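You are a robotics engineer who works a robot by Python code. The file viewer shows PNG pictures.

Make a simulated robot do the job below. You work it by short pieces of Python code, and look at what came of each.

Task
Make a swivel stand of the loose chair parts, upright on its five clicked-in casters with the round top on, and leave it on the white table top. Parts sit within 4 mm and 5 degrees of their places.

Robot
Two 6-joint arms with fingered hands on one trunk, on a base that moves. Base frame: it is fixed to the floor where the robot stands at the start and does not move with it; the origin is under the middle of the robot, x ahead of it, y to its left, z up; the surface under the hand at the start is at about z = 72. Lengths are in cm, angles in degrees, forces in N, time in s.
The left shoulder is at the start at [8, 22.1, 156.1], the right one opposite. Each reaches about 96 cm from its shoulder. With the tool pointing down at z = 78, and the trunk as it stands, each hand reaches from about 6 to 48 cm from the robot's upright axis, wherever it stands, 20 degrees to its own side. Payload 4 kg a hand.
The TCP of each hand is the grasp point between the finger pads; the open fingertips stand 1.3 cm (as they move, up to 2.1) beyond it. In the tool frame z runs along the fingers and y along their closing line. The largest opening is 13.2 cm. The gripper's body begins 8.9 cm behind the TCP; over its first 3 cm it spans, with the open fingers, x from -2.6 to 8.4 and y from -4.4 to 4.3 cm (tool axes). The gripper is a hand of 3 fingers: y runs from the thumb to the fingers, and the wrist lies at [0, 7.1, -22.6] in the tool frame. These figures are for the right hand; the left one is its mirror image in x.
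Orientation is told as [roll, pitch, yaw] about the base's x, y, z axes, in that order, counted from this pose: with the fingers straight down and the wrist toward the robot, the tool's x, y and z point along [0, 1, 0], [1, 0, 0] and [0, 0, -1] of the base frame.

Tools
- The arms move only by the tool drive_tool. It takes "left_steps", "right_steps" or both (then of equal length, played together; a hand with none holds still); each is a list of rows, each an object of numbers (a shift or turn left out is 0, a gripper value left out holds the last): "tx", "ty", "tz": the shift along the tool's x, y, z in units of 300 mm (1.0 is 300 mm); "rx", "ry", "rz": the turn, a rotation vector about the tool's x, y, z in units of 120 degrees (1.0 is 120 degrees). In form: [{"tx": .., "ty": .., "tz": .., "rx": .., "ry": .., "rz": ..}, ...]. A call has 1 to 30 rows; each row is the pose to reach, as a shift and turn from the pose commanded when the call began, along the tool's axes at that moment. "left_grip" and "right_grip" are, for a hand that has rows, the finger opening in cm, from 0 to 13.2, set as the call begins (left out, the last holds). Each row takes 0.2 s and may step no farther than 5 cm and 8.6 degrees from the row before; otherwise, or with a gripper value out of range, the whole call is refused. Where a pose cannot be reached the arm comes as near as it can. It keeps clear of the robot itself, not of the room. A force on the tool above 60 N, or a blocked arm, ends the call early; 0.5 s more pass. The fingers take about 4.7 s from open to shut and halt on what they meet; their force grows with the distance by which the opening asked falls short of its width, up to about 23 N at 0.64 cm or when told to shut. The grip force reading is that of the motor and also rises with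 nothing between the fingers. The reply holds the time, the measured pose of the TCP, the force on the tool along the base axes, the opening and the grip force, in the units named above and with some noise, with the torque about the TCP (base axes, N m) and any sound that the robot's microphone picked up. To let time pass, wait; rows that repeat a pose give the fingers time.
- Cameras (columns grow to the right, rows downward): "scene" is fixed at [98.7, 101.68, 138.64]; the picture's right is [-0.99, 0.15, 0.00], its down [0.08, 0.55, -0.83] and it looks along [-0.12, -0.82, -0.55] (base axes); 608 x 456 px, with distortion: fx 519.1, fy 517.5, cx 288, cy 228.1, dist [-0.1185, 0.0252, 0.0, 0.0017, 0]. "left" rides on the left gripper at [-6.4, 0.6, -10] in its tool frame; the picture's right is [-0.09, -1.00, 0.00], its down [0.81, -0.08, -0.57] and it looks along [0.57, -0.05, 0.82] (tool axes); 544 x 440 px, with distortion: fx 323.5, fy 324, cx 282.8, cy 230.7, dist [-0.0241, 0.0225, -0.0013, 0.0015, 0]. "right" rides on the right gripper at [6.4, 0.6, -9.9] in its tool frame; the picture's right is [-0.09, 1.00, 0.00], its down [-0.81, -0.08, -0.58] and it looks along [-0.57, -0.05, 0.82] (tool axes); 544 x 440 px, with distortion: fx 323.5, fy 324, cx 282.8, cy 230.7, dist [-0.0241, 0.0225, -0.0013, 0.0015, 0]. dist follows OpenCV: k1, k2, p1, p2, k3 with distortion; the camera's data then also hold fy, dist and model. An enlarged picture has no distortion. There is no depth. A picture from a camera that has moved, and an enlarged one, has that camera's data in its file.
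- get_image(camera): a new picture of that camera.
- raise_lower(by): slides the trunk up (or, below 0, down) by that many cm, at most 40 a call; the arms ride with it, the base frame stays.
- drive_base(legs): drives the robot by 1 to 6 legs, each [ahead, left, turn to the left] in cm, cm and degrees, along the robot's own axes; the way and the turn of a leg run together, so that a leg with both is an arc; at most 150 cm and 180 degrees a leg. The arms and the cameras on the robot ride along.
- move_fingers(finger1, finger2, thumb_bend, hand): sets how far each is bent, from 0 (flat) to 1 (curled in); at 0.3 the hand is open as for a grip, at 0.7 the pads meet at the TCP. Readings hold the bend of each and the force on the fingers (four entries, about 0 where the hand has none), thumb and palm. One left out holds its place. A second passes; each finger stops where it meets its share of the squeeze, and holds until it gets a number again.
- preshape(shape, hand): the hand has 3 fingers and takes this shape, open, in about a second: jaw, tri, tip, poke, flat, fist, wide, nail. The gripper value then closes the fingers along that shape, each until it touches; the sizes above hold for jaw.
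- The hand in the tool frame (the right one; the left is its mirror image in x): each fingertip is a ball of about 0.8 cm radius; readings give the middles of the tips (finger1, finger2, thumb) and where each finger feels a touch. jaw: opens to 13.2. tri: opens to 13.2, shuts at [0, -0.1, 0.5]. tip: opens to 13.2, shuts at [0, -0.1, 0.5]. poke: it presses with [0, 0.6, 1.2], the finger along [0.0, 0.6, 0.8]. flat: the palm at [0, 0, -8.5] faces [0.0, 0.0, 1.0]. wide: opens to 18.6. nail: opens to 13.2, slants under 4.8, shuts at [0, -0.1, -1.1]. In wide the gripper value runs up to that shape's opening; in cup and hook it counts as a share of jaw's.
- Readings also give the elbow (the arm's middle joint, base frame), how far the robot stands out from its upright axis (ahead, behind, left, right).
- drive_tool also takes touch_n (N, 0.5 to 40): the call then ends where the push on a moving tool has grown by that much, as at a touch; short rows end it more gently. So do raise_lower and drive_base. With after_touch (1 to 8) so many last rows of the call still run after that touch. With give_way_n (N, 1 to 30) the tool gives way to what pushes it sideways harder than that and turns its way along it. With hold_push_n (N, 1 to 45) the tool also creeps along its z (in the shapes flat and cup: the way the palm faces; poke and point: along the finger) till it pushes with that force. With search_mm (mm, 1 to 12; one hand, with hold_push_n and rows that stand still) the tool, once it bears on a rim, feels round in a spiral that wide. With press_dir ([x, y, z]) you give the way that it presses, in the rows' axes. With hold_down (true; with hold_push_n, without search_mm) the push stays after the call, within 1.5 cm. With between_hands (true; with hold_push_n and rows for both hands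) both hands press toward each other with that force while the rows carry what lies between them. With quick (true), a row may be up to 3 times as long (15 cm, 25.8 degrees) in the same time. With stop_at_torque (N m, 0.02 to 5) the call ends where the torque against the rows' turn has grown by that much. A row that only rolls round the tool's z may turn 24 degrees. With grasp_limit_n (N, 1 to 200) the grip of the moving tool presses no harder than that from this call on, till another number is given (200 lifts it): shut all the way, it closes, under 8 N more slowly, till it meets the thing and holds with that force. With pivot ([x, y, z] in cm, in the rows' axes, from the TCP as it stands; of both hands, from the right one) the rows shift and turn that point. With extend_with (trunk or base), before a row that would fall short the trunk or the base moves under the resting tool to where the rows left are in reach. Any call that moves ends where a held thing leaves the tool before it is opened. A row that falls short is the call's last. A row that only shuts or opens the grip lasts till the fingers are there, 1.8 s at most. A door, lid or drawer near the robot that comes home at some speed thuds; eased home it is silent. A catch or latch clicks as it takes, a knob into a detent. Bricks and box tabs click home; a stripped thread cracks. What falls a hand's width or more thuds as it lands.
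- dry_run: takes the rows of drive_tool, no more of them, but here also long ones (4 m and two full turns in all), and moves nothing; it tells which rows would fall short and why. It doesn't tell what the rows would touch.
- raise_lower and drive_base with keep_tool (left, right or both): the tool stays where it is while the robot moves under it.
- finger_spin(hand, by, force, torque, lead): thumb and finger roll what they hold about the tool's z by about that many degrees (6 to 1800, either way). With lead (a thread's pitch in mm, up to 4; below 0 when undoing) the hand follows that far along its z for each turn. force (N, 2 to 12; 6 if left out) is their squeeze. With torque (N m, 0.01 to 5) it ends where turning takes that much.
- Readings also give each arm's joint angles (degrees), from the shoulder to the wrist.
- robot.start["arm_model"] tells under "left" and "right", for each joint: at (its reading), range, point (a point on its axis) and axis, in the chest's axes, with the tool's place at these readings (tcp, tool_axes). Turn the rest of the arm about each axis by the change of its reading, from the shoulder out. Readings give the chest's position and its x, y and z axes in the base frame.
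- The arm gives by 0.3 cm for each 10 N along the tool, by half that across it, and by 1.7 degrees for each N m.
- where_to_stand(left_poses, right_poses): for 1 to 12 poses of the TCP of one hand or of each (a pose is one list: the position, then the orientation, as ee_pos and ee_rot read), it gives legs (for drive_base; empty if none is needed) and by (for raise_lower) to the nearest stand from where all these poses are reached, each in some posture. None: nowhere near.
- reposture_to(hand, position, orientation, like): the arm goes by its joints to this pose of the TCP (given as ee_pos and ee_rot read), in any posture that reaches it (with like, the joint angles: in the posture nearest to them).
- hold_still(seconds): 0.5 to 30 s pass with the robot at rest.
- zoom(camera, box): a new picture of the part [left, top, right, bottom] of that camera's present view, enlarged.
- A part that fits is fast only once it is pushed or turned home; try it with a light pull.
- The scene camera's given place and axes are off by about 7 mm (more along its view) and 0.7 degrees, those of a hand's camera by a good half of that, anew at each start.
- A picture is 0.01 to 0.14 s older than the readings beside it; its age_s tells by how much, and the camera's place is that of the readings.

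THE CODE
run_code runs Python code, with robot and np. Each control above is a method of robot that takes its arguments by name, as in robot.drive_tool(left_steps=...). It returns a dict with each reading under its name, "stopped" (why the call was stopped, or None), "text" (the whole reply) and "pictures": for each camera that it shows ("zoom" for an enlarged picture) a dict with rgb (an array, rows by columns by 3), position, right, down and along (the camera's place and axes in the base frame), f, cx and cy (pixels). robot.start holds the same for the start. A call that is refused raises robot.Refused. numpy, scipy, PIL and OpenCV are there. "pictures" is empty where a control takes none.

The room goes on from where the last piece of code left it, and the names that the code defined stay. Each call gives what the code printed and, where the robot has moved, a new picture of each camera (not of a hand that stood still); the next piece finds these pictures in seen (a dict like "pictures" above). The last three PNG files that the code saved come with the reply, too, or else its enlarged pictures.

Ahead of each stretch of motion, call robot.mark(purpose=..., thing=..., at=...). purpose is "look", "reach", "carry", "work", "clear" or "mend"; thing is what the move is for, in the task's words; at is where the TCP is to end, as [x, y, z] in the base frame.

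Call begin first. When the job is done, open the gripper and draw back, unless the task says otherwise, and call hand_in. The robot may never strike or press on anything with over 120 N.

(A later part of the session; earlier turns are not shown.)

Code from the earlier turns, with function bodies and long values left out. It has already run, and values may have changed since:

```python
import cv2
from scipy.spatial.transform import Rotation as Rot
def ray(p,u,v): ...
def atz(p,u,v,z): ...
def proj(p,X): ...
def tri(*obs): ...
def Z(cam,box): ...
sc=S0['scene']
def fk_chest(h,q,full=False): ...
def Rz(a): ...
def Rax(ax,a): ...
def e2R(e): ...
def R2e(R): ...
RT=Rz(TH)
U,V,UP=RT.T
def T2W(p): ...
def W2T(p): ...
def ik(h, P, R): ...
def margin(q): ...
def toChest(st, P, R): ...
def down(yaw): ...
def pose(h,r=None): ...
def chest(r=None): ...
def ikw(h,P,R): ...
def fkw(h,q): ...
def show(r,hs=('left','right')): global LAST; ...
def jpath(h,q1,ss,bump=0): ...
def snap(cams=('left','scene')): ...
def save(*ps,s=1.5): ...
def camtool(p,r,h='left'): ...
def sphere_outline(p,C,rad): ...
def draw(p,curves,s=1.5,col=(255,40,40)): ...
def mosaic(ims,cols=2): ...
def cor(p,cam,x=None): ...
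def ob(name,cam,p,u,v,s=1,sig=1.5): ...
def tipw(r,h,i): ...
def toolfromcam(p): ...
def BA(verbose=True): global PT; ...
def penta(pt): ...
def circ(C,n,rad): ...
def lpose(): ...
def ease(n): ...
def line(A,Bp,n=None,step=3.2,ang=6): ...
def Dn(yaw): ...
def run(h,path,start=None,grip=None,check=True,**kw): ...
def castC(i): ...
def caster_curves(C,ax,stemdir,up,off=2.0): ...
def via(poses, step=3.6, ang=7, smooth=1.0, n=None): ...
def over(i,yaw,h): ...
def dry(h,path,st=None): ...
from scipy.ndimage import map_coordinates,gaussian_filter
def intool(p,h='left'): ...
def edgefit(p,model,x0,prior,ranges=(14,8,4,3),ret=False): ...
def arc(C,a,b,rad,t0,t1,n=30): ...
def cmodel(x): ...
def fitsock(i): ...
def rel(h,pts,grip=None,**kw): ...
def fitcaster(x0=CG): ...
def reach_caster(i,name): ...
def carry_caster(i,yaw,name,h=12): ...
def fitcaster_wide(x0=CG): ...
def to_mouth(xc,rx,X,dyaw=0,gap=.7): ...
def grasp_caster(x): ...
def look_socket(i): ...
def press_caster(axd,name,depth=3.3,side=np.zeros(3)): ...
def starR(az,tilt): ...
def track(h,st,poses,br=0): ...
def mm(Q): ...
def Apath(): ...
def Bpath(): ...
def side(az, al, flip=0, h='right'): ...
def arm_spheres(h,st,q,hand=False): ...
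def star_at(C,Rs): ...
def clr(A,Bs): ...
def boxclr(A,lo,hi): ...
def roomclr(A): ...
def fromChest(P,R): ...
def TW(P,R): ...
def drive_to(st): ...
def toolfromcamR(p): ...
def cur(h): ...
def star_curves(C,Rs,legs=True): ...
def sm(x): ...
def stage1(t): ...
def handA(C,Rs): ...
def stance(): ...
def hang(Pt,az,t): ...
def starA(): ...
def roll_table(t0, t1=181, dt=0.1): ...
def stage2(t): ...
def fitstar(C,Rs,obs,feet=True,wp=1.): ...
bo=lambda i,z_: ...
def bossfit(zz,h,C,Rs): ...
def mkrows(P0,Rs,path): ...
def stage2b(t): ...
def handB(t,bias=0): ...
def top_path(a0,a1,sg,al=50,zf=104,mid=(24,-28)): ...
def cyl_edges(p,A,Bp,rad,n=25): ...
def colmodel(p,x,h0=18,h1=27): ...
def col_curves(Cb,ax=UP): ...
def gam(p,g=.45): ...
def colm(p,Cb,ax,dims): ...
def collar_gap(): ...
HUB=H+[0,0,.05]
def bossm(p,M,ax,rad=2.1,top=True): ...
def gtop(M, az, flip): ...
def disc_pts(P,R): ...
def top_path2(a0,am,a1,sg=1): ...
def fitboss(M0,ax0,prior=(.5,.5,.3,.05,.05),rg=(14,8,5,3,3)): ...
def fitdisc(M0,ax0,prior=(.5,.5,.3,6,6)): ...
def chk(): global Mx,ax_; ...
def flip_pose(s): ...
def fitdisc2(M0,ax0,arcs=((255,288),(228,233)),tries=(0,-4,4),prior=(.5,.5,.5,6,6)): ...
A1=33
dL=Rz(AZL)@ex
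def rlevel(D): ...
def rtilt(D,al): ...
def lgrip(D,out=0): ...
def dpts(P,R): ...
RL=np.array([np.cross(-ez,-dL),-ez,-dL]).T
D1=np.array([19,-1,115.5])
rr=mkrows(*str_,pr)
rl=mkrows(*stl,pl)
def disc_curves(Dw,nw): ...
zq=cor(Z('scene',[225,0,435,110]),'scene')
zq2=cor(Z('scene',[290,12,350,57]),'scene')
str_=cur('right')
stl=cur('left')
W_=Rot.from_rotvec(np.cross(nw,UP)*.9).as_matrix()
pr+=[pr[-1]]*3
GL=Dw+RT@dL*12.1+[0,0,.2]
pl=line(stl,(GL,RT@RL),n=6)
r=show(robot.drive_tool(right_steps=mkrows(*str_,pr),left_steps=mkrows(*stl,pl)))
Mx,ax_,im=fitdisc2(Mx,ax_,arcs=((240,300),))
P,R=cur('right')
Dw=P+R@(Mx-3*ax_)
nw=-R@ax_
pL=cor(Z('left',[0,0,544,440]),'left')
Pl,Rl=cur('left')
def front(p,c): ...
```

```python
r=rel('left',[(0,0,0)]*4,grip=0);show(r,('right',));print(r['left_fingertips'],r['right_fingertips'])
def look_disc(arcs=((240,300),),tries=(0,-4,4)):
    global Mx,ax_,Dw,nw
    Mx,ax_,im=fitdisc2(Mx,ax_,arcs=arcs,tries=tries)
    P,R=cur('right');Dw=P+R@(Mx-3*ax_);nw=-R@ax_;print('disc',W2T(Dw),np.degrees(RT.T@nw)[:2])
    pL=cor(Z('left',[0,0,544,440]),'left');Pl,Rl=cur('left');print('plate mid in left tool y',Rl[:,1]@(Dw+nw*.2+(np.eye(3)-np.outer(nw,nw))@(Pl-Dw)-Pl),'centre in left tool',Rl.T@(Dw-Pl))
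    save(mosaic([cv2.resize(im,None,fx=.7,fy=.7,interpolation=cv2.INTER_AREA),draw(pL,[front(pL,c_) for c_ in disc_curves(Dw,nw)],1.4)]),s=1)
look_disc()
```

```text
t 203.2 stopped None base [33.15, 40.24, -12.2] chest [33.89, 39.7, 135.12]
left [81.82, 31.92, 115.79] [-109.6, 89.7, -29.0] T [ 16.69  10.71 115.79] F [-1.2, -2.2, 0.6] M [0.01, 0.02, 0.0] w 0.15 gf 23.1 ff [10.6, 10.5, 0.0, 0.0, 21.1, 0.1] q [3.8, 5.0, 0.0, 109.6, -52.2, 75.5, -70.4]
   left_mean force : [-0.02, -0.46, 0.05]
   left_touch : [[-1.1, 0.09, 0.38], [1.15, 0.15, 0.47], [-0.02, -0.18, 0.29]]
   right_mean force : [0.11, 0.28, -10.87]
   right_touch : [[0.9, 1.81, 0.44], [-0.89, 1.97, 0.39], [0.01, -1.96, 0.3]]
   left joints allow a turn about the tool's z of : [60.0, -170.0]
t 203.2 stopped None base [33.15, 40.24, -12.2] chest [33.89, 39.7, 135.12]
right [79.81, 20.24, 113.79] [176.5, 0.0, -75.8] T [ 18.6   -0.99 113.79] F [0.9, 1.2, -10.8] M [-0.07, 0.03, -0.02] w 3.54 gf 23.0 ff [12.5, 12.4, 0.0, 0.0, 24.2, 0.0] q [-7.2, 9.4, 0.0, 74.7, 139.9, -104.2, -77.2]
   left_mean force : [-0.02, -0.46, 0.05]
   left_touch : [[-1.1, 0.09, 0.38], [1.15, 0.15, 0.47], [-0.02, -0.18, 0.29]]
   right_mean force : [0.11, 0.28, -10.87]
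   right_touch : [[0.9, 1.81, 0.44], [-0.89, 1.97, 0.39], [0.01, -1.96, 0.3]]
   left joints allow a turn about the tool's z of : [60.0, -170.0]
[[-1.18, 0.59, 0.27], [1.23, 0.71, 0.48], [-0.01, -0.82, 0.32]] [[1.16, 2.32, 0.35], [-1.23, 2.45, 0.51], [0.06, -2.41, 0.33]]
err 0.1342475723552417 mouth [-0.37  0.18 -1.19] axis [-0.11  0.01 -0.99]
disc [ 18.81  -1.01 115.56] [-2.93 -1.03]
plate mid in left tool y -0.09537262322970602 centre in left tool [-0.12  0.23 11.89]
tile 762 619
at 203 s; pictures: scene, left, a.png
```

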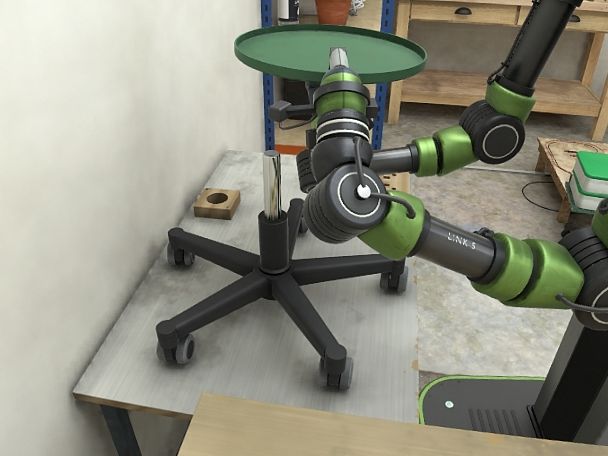

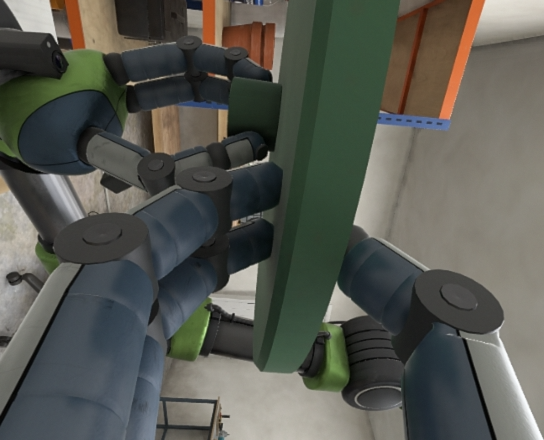

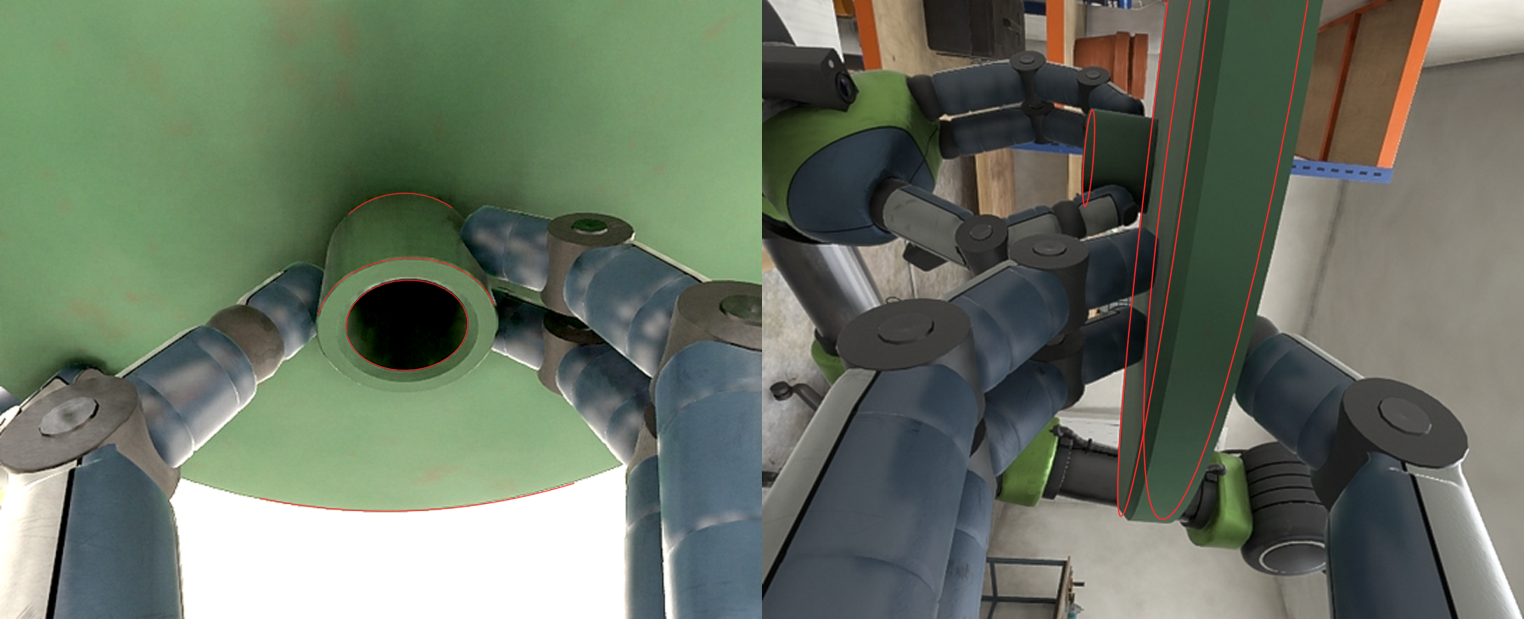

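```python
str_=cur('right');stl=cur('left');NAIL=np.array([1.65,3.6,1.58])
Nw=str_[0]+str_[1]@NAIL
pr=[str_]*3
for s in ease(8):
    R=Rax(str_[1][:,1],-41.5*s)@str_[1];pr.append((Nw+[0,0,.2*s]-R@NAIL,R))
print(RT.T@pr[-1][1],side(A1,-45,0))
assert np.abs(RT.T@pr[-1][1]-side(A1,-45,0)).max()<.03
w_=np.cross(nw,UP);w_=stl[1][:,2]*(w_@stl[1][:,2])
pl=[stl]*3+line(stl,(stl[0],Rot.from_rotvec(w_*.8).as_matrix()@stl[1]),n=8)
robot.mark(purpose='mend',thing='round top',at=pr[-1][0].tolist())
r=show(robot.drive_tool(right_steps=mkrows(*str_,pr),left_steps=mkrows(*stl,pl),right_grip=5.2));print(r['left_fingertips'],r['right_fingertips'])
P,R=cur('right');ax_=-R.T@UP;Mx=R.T@(Dw-P)+3*ax_
look_disc(arcs=((200,218),(322,335)))
```

```text
[[-0.59  0.55  0.59]
 [-0.39 -0.84  0.39]
 [ 0.71  0.    0.71]] [[-0.59  0.54  0.59]
 [-0.39 -0.84  0.39]
 [ 0.71  0.    0.71]]
t 207.5 stopped None base [33.15, 40.24, -12.2] chest [33.79, 39.95, 135.09]
left [81.88, 32.16, 115.74] [88.6, 87.6, 169.4] T [ 16.67  10.95 115.74] F [-0.5, -1.7, -0.1] M [0.08, 0.0, 0.06] w 0.16 gf 22.9 ff [12.7, 10.1, 0.1, 0.1, 19.7, 0.0] q [4.0, 4.5, 0.0, 110.2, -52.9, 74.0, -68.1]
right [78.31, 19.82, 113.14] [135.2, 0.5, -76.1] T [ 17.31  -1.88 113.14] F [0.8, 0.7, -7.5] M [0.25, 0.03, -0.01] w 5.27 gf 0.1 ff [7.8, 0.1, 0.1, 0.0, 0.0, 0.0] q [3.0, -14.6, 0.0, 109.8, 123.0, -77.7, -34.5]
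   left_touch : [[-1.18, 0.27, 0.55], [1.12, 0.19, 0.49], [-0.02, -0.21, 0.23]]
   right_touch : [[1.66, 3.42, 1.41], None, None]
   left joints allow a turn about the tool's z of : [70.0, -170.0]
   right joints allow a turn about the tool's z of : [60.0, -100.0]
[[-1.18, 0.7, 0.44], [1.16, 0.67, 0.39], [-0.01, -0.82, 0.32]] [[1.14, 3.48, 0.54], [-1.27, 3.41, 0.59], [0.01, -3.43, 0.42]]
err 0.3760316204568486 mouth [-1.73 -0.05  0.36] axis [-0.71 -0.   -0.71]
disc [ 18.56  -1.11 115.11] [ 0.13 -0.72]
plate mid in left tool y 0.24513701208568195 centre in left tool [ 0.23  0.6  12.13]
tile 762 619
at 207 s; pictures: scene, right, left, a.png
```

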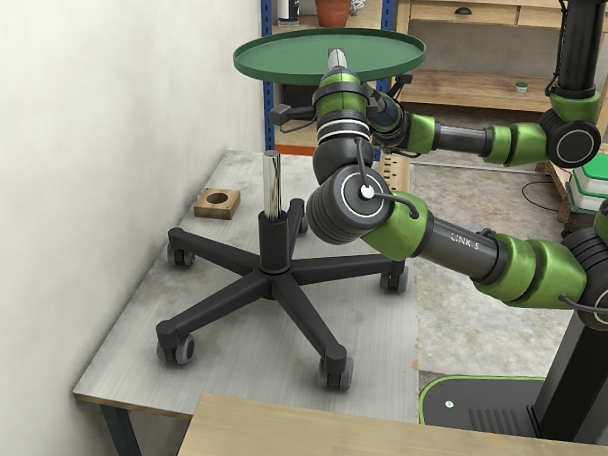

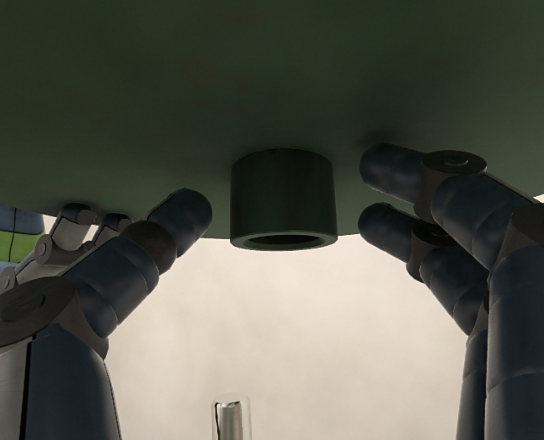

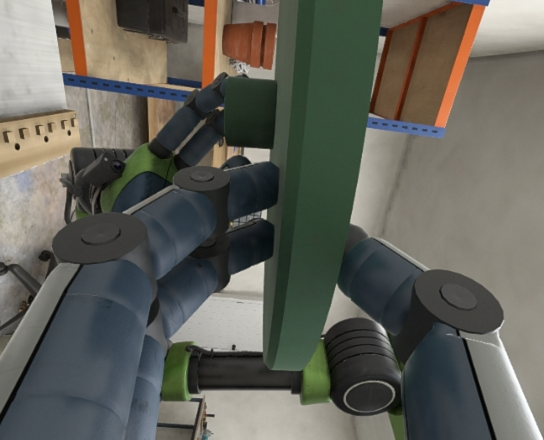

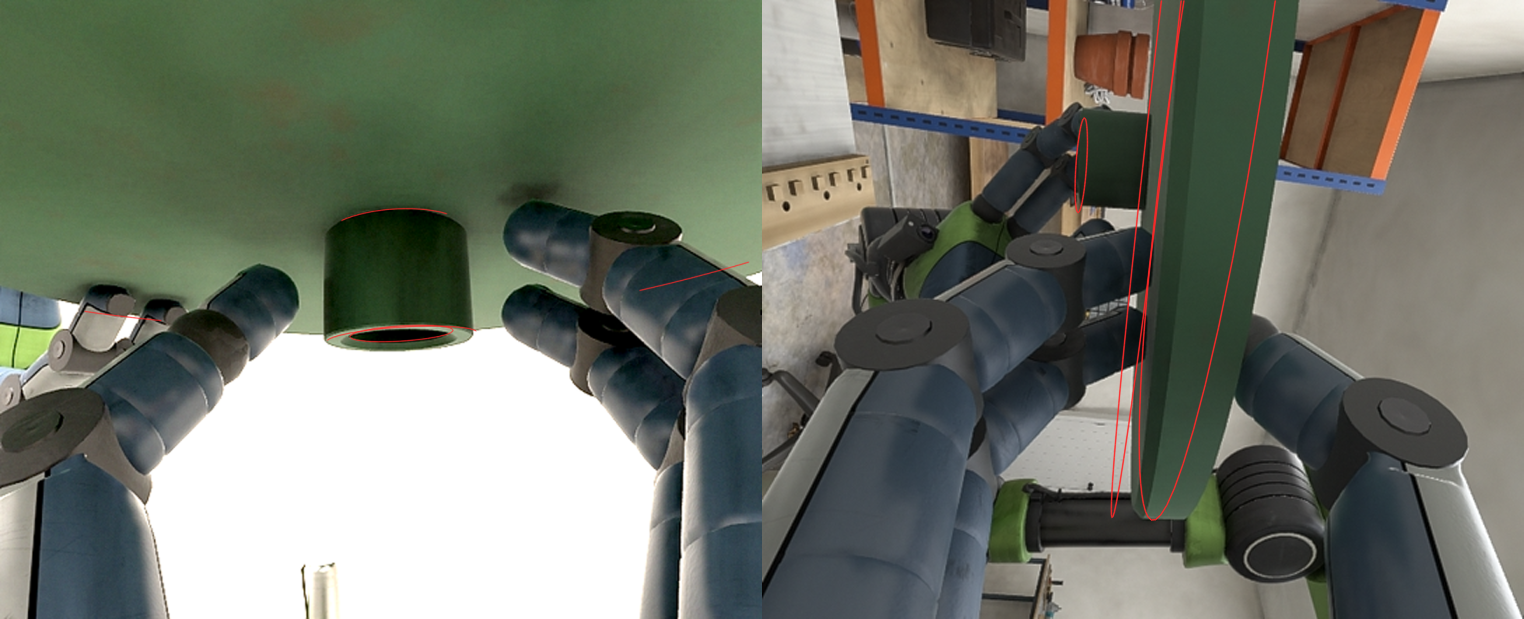

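```python
def rimfit(D0,n0,t0=112,t1=425):
    q=proj(cor(sc,'scene'),circ(D0,n0,16.5));p=cor(Z('scene',[q[:,0].min(),max(0,q[:,1].min()-25),q[:,0].max(),q[:,1].max()+25]),'scene')
    def nf(x): a=n0+RT@np.radians([x[3],x[4],0]);return a/np.linalg.norm(a)
    def m(x):
        n_=nf(x);e,d,s_=cyl_edges(p,x[:3],x[:3]+n_,15);c=x[:3]+n_*1.5
        return [arc(c,s_,d,15.2,178,362,70),arc(c,s_,d,15.2,5,65,24),arc(c,s_,d,15.2,115,175,24)]
    best=None
    for tu in (0,-2,2):
        for tv in (0,-2,2):
            x,e=edgefit(p,m,[*(D0+[0,0,.3]),tu,tv],[.5,.5,.5,5,5],(12,8,5,3,2))
            if best is None or e<best[1]: best=(x,e)
    x,e=best;print('rim: centre',W2T(x[:3]),'tilt u,v',np.degrees(RT.T@nf(x))[:2],'err',e);return x[:3],nf(x),draw(p,m(x),2)
Ds,ns,im=rimfit(Dw,nw);save(im,s=1)
pr_=cor(Z('right',[180,370,280,440]),'right');ROD=HUB+[0,0,22]
save(im,draw(pr_,[circ(ROD-[0,0,.15],UP,1.4)],1),s=1)
```

```text
rim: centre [ 19.27  -2.16 115.1 ] tilt u,v [ 3.17 -0.6 ] err 0.2305944640131371
at 207 s; pictures: a.png, b.png
```

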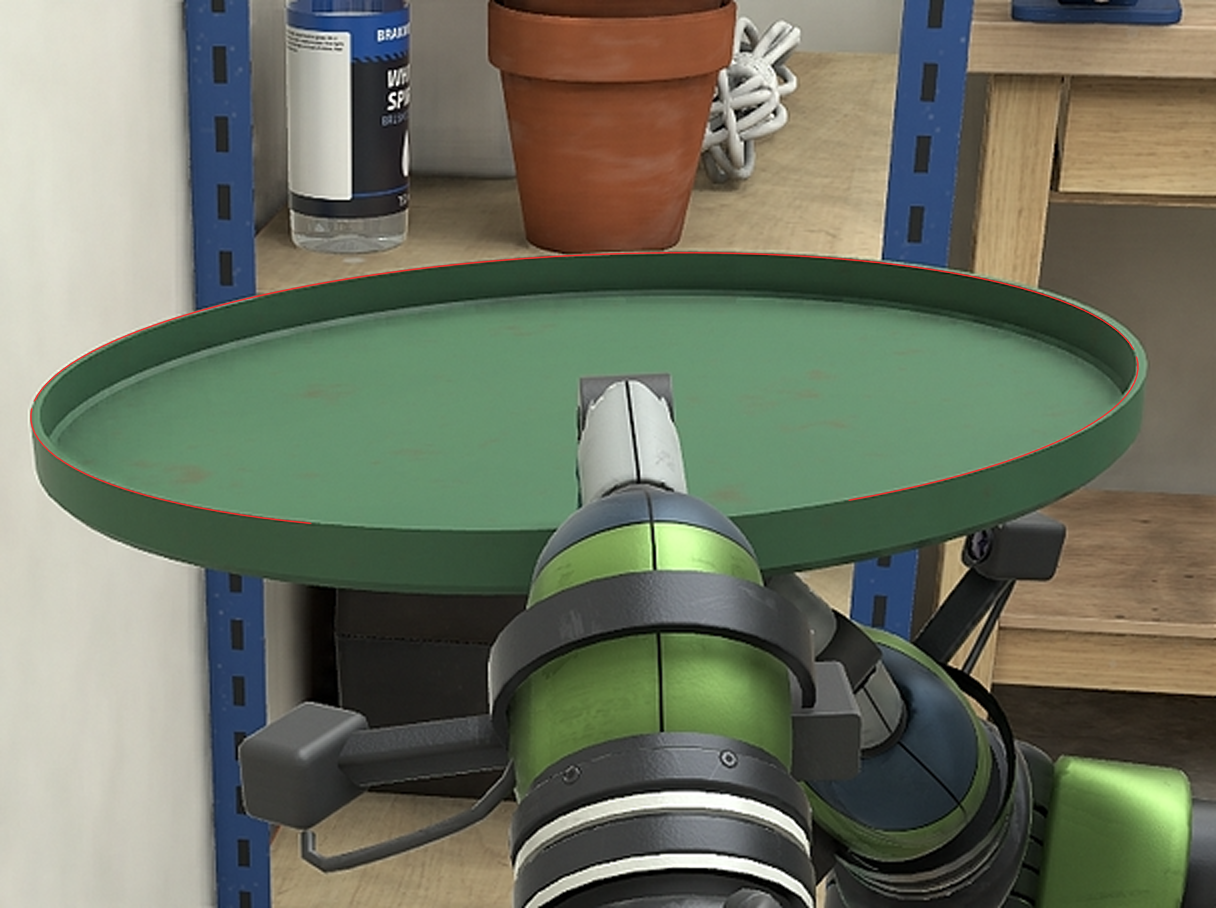

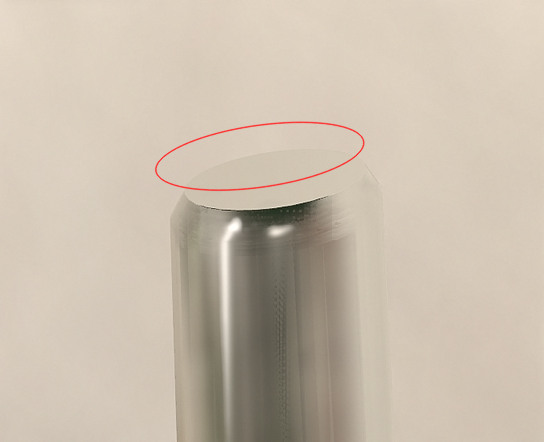

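```python
def both(dw,n,roll=0.,dl=np.zeros(3),pts=None,**kw):
    sr=cur('right');sl=cur('left');ss=ease(n);pts=[dw*s for s in ss] if pts is None else pts
    pr=[(sr[0]+p,sr[1]) for p in pts];pl=[(sl[0]+p+dl*s,Rax(sl[1][:,2],roll*s)@sl[1]) for p,s in zip(pts,ss)]
    a=dict(right_steps=mkrows(*sr,pr),left_steps=mkrows(*sl,pl));t_=robot.dry_run(**a)['text'];assert 'every row' in t_,t_
    return show(robot.drive_tool(**a,**kw))
def need_roll(n_): return np.degrees(np.cross(n_,UP)@cur('left')[1][:,2])
dw=ROD+RT@[.1,-.15,4.2]-Dw;print(RT.T@dw,need_roll(ns))
robot.mark(purpose='carry',thing='round top',at=(cur('right')[0]+dw-[0,0,4]).tolist())
r=both(dw,13,roll=need_roll(ns)*.8,dl=np.array([0,0,-.15]));print(r['left_fingertips'])
Ds,ns,im=rimfit(Ds+dw,UP);Dw=Dw+dw
pR=cor(Z('right',[150,130,420,349]),'right');pL=cor(Z('left',[130,30,320,184]),'left')
cu=[circ(Dw-3*UP,UP,2.1),circ(ROD-[0,0,.25],UP,1.4)]
save(im,mosaic([draw(gam(pR),cu,1.3),draw(pL,cu,1.3)]),s=1)
```

```text
[ 7.68 11.5  -7.76] 3.0178835775628405
t 211.2 stopped None base [33.15, 40.24, -12.2] chest [33.8, 40.01, 135.12]
left [92.85, 40.45, 107.86] [102.1, 89.9, -176.9] T [ 24.35  22.36 107.86] F [-0.1, 1.4, -0.2] M [0.06, 0.06, -0.02] w 0.17 gf 23.2 ff [12.9, 10.2, 0.0, 0.0, 20.1, 0.1] q [15.2, 19.0, 0.0, 77.7, -48.7, 95.0, -77.0]
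right [89.3, 28.26, 105.37] [135.2, 0.6, -76.2] T [ 24.96   9.68 105.37] F [0.3, -1.1, -8.3] M [0.28, 0.06, -0.03] w 5.3 gf 0.1 ff [7.8, 0.1, 0.0, 0.0, 0.1, 0.0] q [-13.6, 2.0, 0.0, 80.3, 129.0, -71.7, -55.4]
   left_touch : [[-1.13, 0.18, 0.45], [1.1, 0.19, 0.41], [0.03, -0.15, 0.27]]
   right_touch : [[1.57, 3.47, 1.55], None, None]
   left joints allow a turn about the tool's z of : [30.0, -170.0]
   right joints allow a turn about the tool's z of : [60.0, -80.0]
[[-1.18, 0.7, 0.44], [1.16, 0.67, 0.39], [-0.01, -0.82, 0.32]]
rim: centre [ 27.06   9.68 107.2 ] tilt u,v [ 0.9  -0.74] err 0.15972896958659294
tile 707 575
at 211 s; pictures: scene, right, left, a.png, b.png
```

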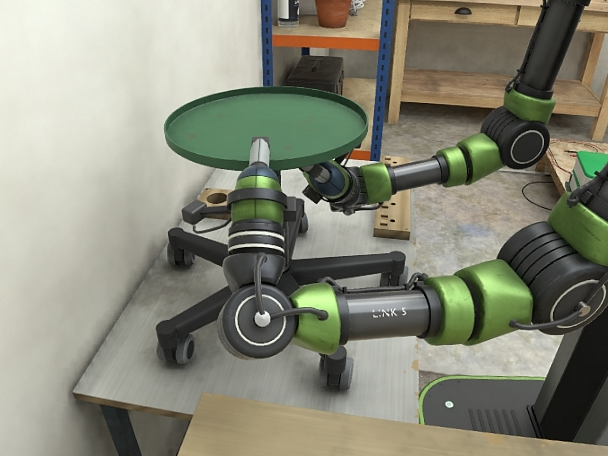

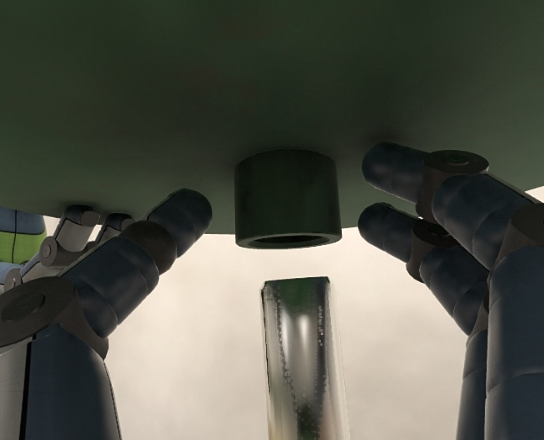

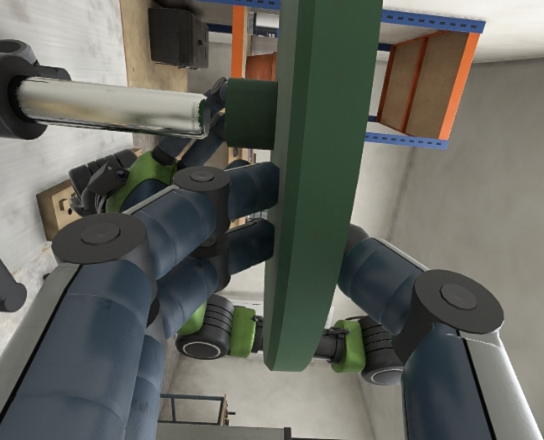

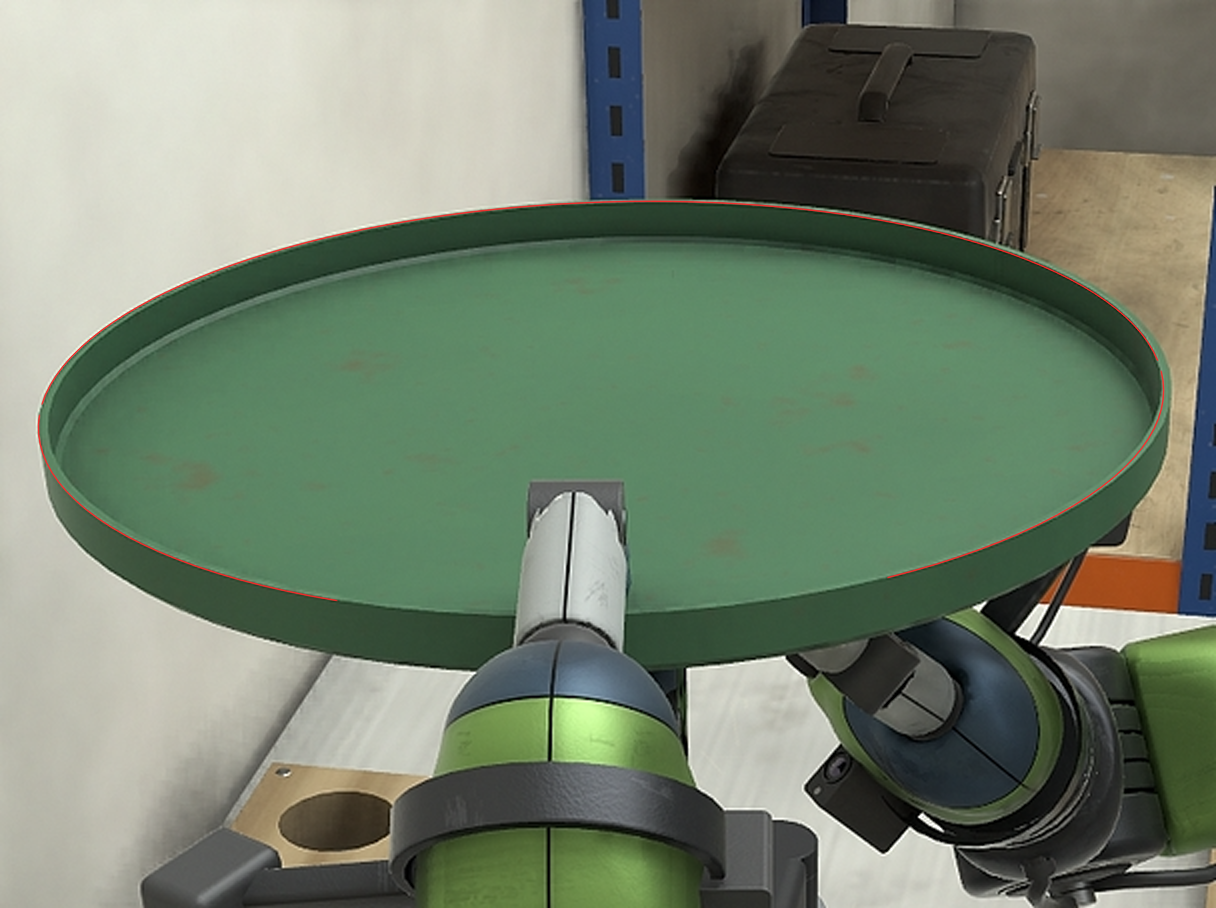

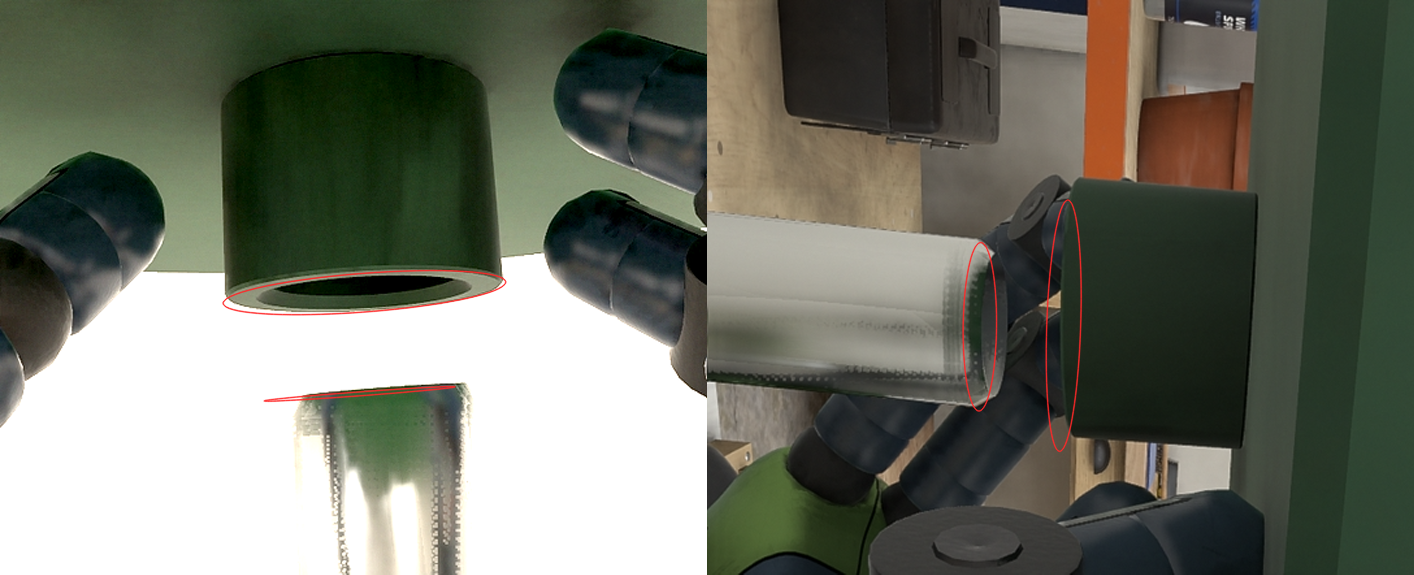

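```python
def offs(zm):
    pR=cor(Z('right',[170,130,410,324]),'right');pL=cor(Z('left',[130,30,320,184]),'left');A=[];b=[];ims=[]
    for p,cam in ((pR,'r'),(pL,'l')):
        e,d,s_=cyl_edges(p,ROD,ROD+UP,1.4);out=[];cu=[]
        for za,zb_,rad in ((zm+.2,zm+1.6,2.1),(101.2,102.7,1.4)):
            m=lambda x:cyl_edges(p,np.r_[ROD[:2],za]+s_*x[0]+d*x[1],np.r_[ROD[:2],zb_]+s_*x[0]+d*x[1],rad,20)[0]
            g=gaussian_filter(np.log(p['rgb']+8.),(1,1,0));gm=np.sqrt(sum(a**2 for c_ in range(3) for a in np.gradient(g[...,c_])))
            sc_=lambda x:np.prod([np.median(map_coordinates(gm,proj(p,c_)[:,::-1].T,order=1)) for c_ in m(x)])
            x=max(((a,b_) for a in np.arange(-.8,.8,.015) for b_ in np.arange(-.6,.61,.1)),key=sc_);out.append(x);cu+=m(x)
        print(cam,np.round(out,2));A.append(s_[:2]);b.append(out[1][0]-out[0][0]);ims.append(draw(p,cu,1.3))
    dd=np.r_[np.linalg.solve(A,b),0];print('move by (u,v)',RT.T@dd);save(mosaic(ims),s=1);return dd
dd=offs(104.45)
```

```text
r [[ 0.21 -0.2 ]
 [ 0.31 -0.6 ]]
l [[-0.44  0.3 ]
 [-0.06 -0.2 ]]
move by (u,v) [-0.43 -0.44  0.  ]
tile 707 575
at 211 s; pictures: a.png
```

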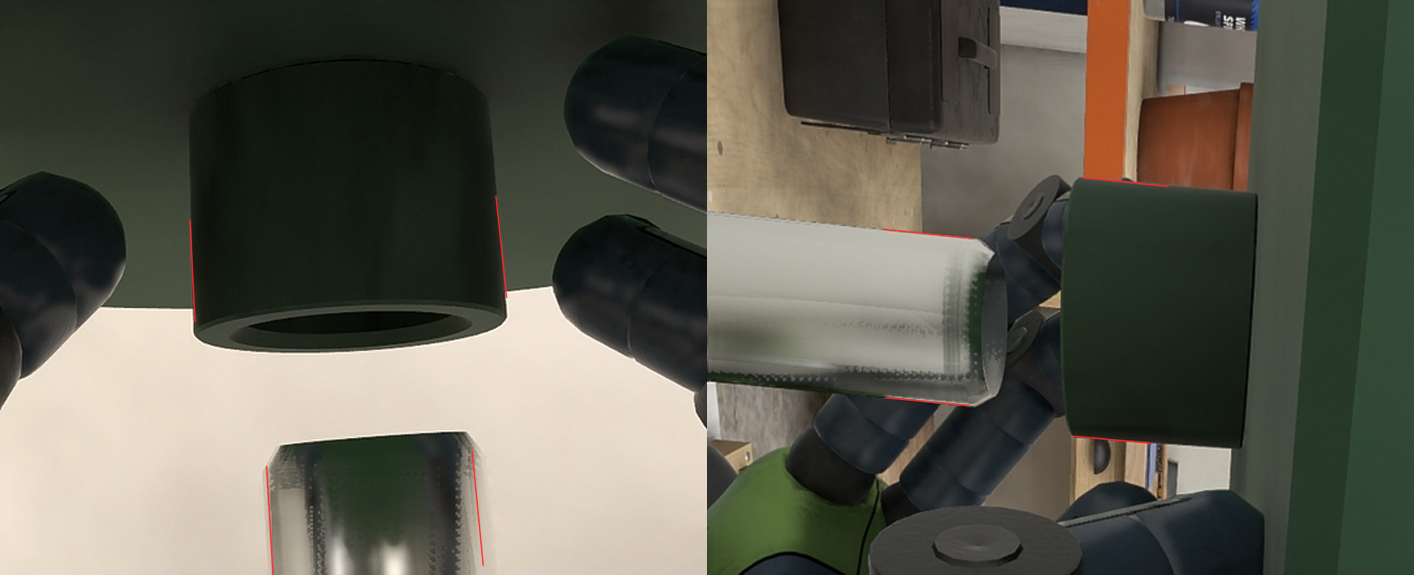

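```python
r=both(RT@[-.42,-.46,-.8],3,roll=.7,dl=np.array([0,0,-.1]))
dd=offs(103.65)
```

```text
t 212.4 stopped None base [33.15, 40.24, -12.2] chest [33.8, 40.01, 135.12]
left [92.36, 40.27, 106.94] [-84.2, 89.5, -3.5] T [ 23.94  22.03 106.94] F [0.8, 1.1, 0.8] M [0.05, 0.03, 0.04] w 0.17 gf 22.7 ff [12.7, 10.3, 0.1, 0.0, 20.1, 0.0] q [14.9, 18.6, 0.0, 76.7, -48.8, 96.3, -78.6]
right [88.73, 28.01, 104.54] [135.2, 0.6, -76.2] T [ 24.5    9.26 104.54] F [-0.9, -0.8, -8.1] M [0.27, 0.03, -0.01] w 5.3 gf 0.0 ff [7.9, 0.0, 0.1, 0.0, 0.0, 0.0] q [-13.1, 1.6, 0.0, 79.4, 129.2, -72.9, -56.2]
   left_touch : [[-1.18, 0.12, 0.37], [1.13, 0.16, 0.4], [-0.03, -0.21, 0.29]]
   right_touch : [[1.55, 3.49, 1.39], None, None]
   left joints allow a turn about the tool's z of : [20.0, -180.0]
   right joints allow a turn about the tool's z of : [60.0, -80.0]
r [[ 0.33  0.3 ]
 [ 0.3  -0.4 ]]
l [[0.01 0.2 ]
 [0.09 0.1 ]]
move by (u,v) [-0.08 -0.02  0.  ]
tile 707 575
at 212 s; pictures: scene, right, left, a.png
```

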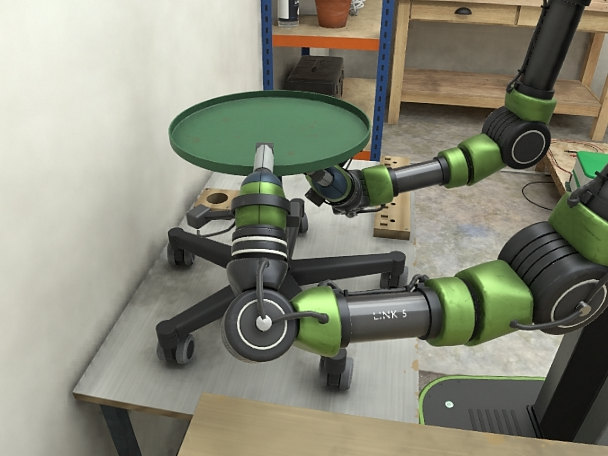

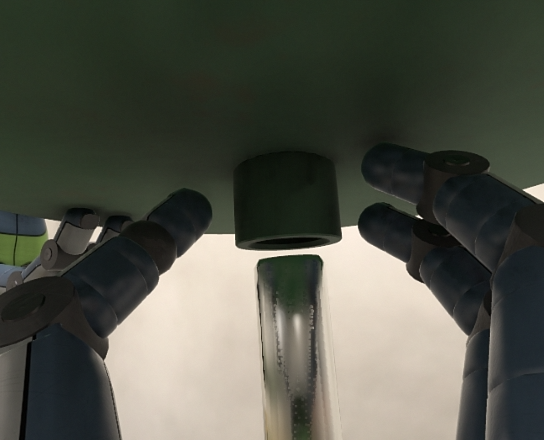

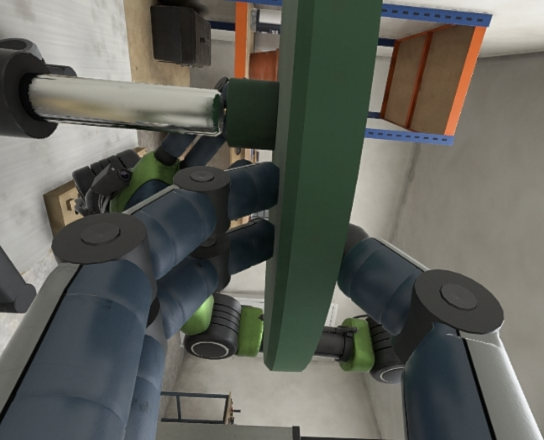

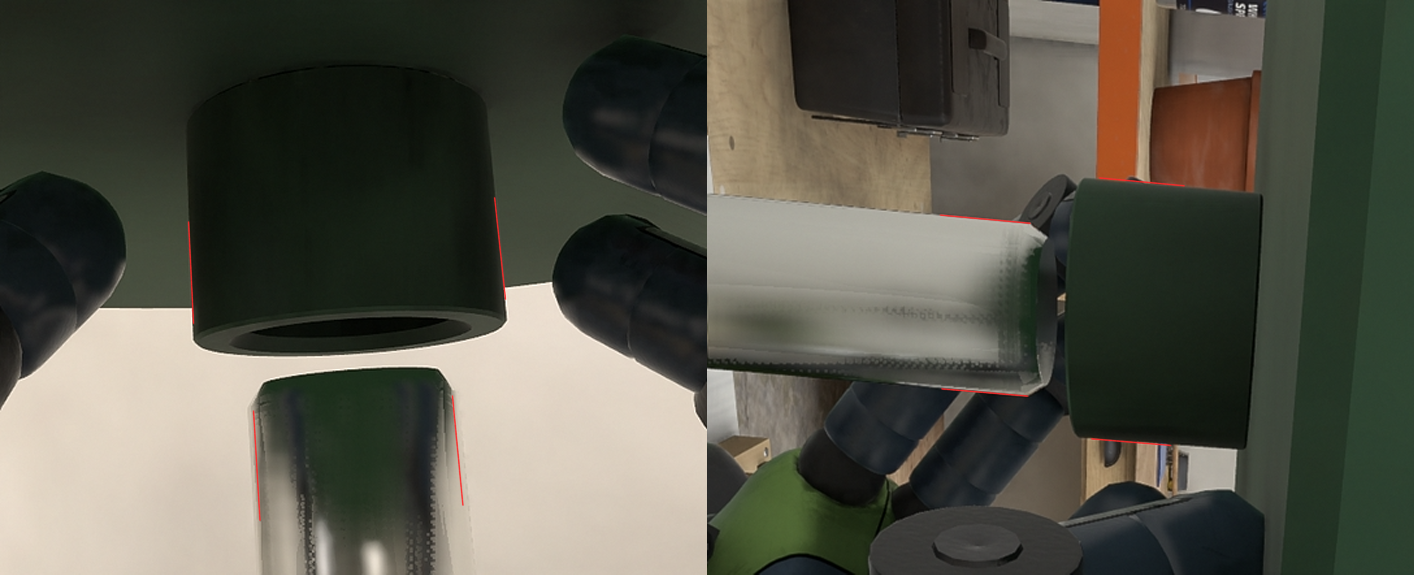

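```python
r=both(None,10,pts=[RT@[-.05,-.04,-.35*i] for i in range(1,11)],touch_n=6)
pR=cor(Z('right',[130,100,450,360]),'right');pL=cor(Z('left',[20,0,330,251]),'left')
Ds,ns,im=rimfit(Ds+RT@[-.45,-.5,-4],UP)
save(mosaic([draw(pR,[],1.3),draw(pL,col_curves(HUB-[0,0,6])[2:]+[circ(ROD-[0,0,3],UP,2.1)],1.3)]),s=1)
```

```text
t 214.8 stopped None base [33.15, 40.24, -12.2] chest [33.79, 40.03, 135.12]
left [92.3, 40.24, 103.46] [-90.9, 89.5, -10.3] T [ 23.89  21.99 103.46] F [0.5, 1.6, 0.8] M [0.04, 0.0, 0.02] w 0.13 gf 23.0 ff [13.0, 10.1, 0.0, 0.1, 20.4, 0.2] q [14.8, 18.9, 0.0, 70.4, -49.4, 100.2, -83.2]
right [88.81, 27.8, 101.21] [135.2, 0.6, -76.2] T [ 24.64   9.09 101.21] F [-1.4, -0.5, -8.0] M [0.3, 0.02, -0.01] w 5.25 gf 0.1 ff [7.8, 0.1, 0.0, 0.0, 0.1, 0.0] q [-13.0, 3.4, 0.0, 71.3, 130.5, -77.1, -61.2]
   left_touch : [[-1.25, 0.21, 0.43], [1.07, 0.09, 0.44], [0.0, -0.18, 0.29]]
   right_touch : [[1.63, 3.41, 1.45], None, None]
   left joints allow a turn about the tool's z of : [20.0, -180.0]
   right joints allow a turn about the tool's z of : [60.0, -80.0]
rim: centre [ 26.59   9.2  102.84] tilt u,v [ 0.34 -0.26] err 0.178958164211741
tile 707 575
at 215 s; pictures: scene, right, left, a.png
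```

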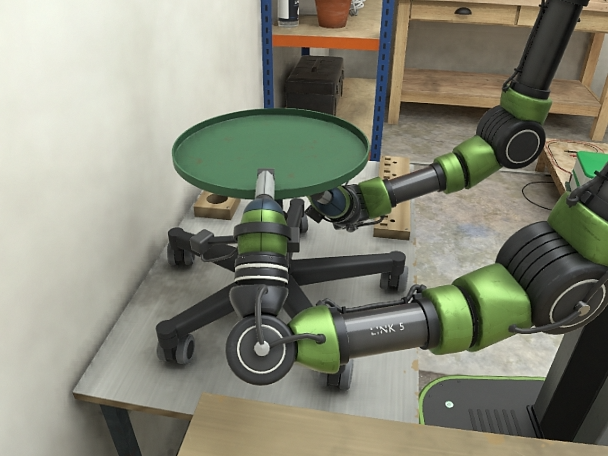

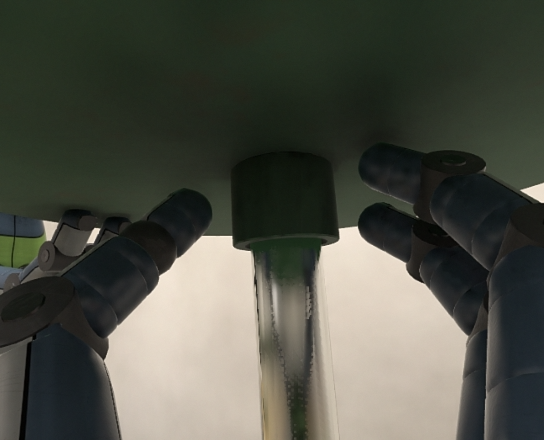

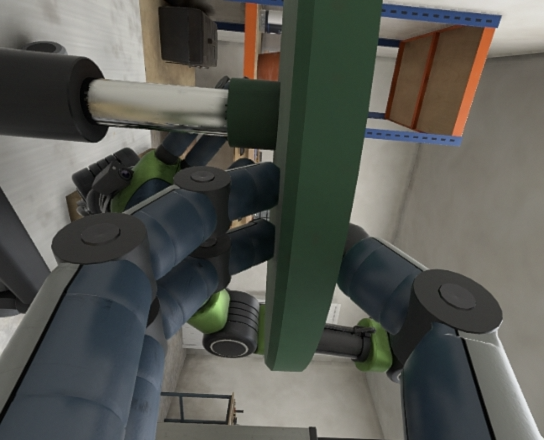

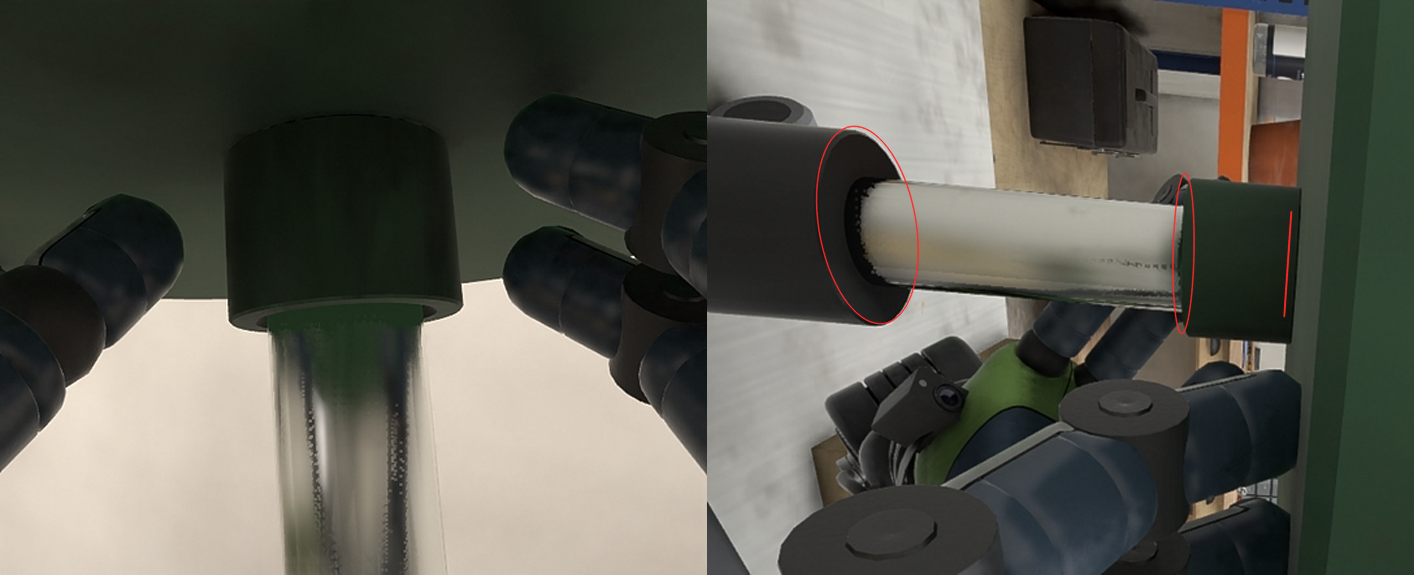

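```python
sr=cur('right');sl=cur('left')
r=show(robot.drive_tool(right_steps=mkrows(*sr,[(sr[0]-[0,0,z_],sr[1]) for z_ in (.2,.4,.6,.8)]),left_steps=mkrows(*sl,[(sl[0]-[0,0,z_],sl[1]) for z_ in (.15,.22,.22,.22)])))
assert r['right_finger forces'][0]<2
robot.mark(purpose='clear',thing='round top',at=(sl[0]+RT@dL*11).tolist())
r=rel('left',[(0,0,0)]*2,grip=5.5)
def seat():
    pL=cor(Z('left',[20,0,360,275]),'left');e,d,s_=cyl_edges(pL,ROD,ROD+UP,1.4)
    m=lambda x:[arc(np.r_[x[:2],x[2]],s_,d,2.45,185,220,12),arc(np.r_[x[:2],x[2]],s_,d,2.45,320,355,12),arc(np.r_[x[:2],x[3]],s_,d,2.06,55,125,24)]+cyl_edges(pL,np.r_[x[:2],89],np.r_[x[:2],91],2.5,12)[0]
    x,e=edgefit(pL,m,[*ROD[:2],91.65,100.15],[.5,.5,.5,.5],(12,8,4,3));print('axis',W2T([*x[:2],0]),'body top',x[2],'mouth',x[3],'bare rod',x[3]-x[2],e);return draw(pL,m(x),1.5)
im2=seat();pR=cor(Z('right',[130,80,450,340]),'right');Ds,ns,im=rimfit(Ds-[0,0,.4],UP)
save(mosaic([draw(pR,[],1.5),im2]),s=1)
```

```text
t 216.2 stopped None base [33.15, 40.24, -12.2] chest [33.71, 39.99, 134.99]
left [92.3, 40.14, 103.25] [-90.6, 89.5, -9.8] T [ 23.93  21.89 103.25] F [-0.3, 0.7, 0.1] M [0.01, 0.02, 0.01] w 0.13 gf 23.5 ff [12.1, 9.8, 0.0, 0.0, 21.0, 0.0] q [14.8, 19.0, 0.0, 69.9, -49.5, 100.5, -83.5]
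right [88.83, 27.89, 100.47] [135.2, 0.1, -76.1] T [ 24.63   9.18 100.47] F [0.1, -0.5, -0.2] M [-0.01, 0.01, 0.01] w 5.29 gf 0.1 ff [0.1, 0.0, 0.1, 0.0, 0.0, 0.0] q [-12.8, 4.1, 0.0, 69.2, 130.2, -78.0, -62.1]
   left_touch : [[-1.18, 0.01, 0.36], [1.04, 0.03, 0.38], [0.02, -0.2, 0.29]]
   left joints allow a turn about the tool's z of : [20.0, -180.0]
   right joints allow a turn about the tool's z of : [60.0, -80.0]
t 218.5 stopped None base [33.15, 40.24, -12.2] chest [33.69, 39.97, 134.99]
left [92.27, 40.12, 103.38] [-91.0, 89.4, -10.5] T [ 23.9   21.86 103.38] F [-0.7, -0.3, 0.4] M [-0.01, -0.01, 0.0] w 5.53 gf 0.0 ff [0.1, 0.0, 0.1, 0.1, 0.0, 0.0] q [14.8, 19.1, 0.0, 69.6, -49.5, 100.6, -83.6]
   left_mean force : [0.11, 0.35, -0.25]
   right_mean force : [0.13, -0.12, -0.14]
   left joints allow a turn about the tool's z of : [20.0, -180.0]
axis [26.18 10.47  0.  ] body top 91.38997309177388 mouth 99.95972446538211 bare rod 8.569751373608227 0.24832387686863505
rim: centre [ 26.56   9.23 102.66] tilt u,v [-0.2   0.07] err 0.1703984036845843
tile 816 663
at 218 s; pictures: scene, right, left, a.png
```

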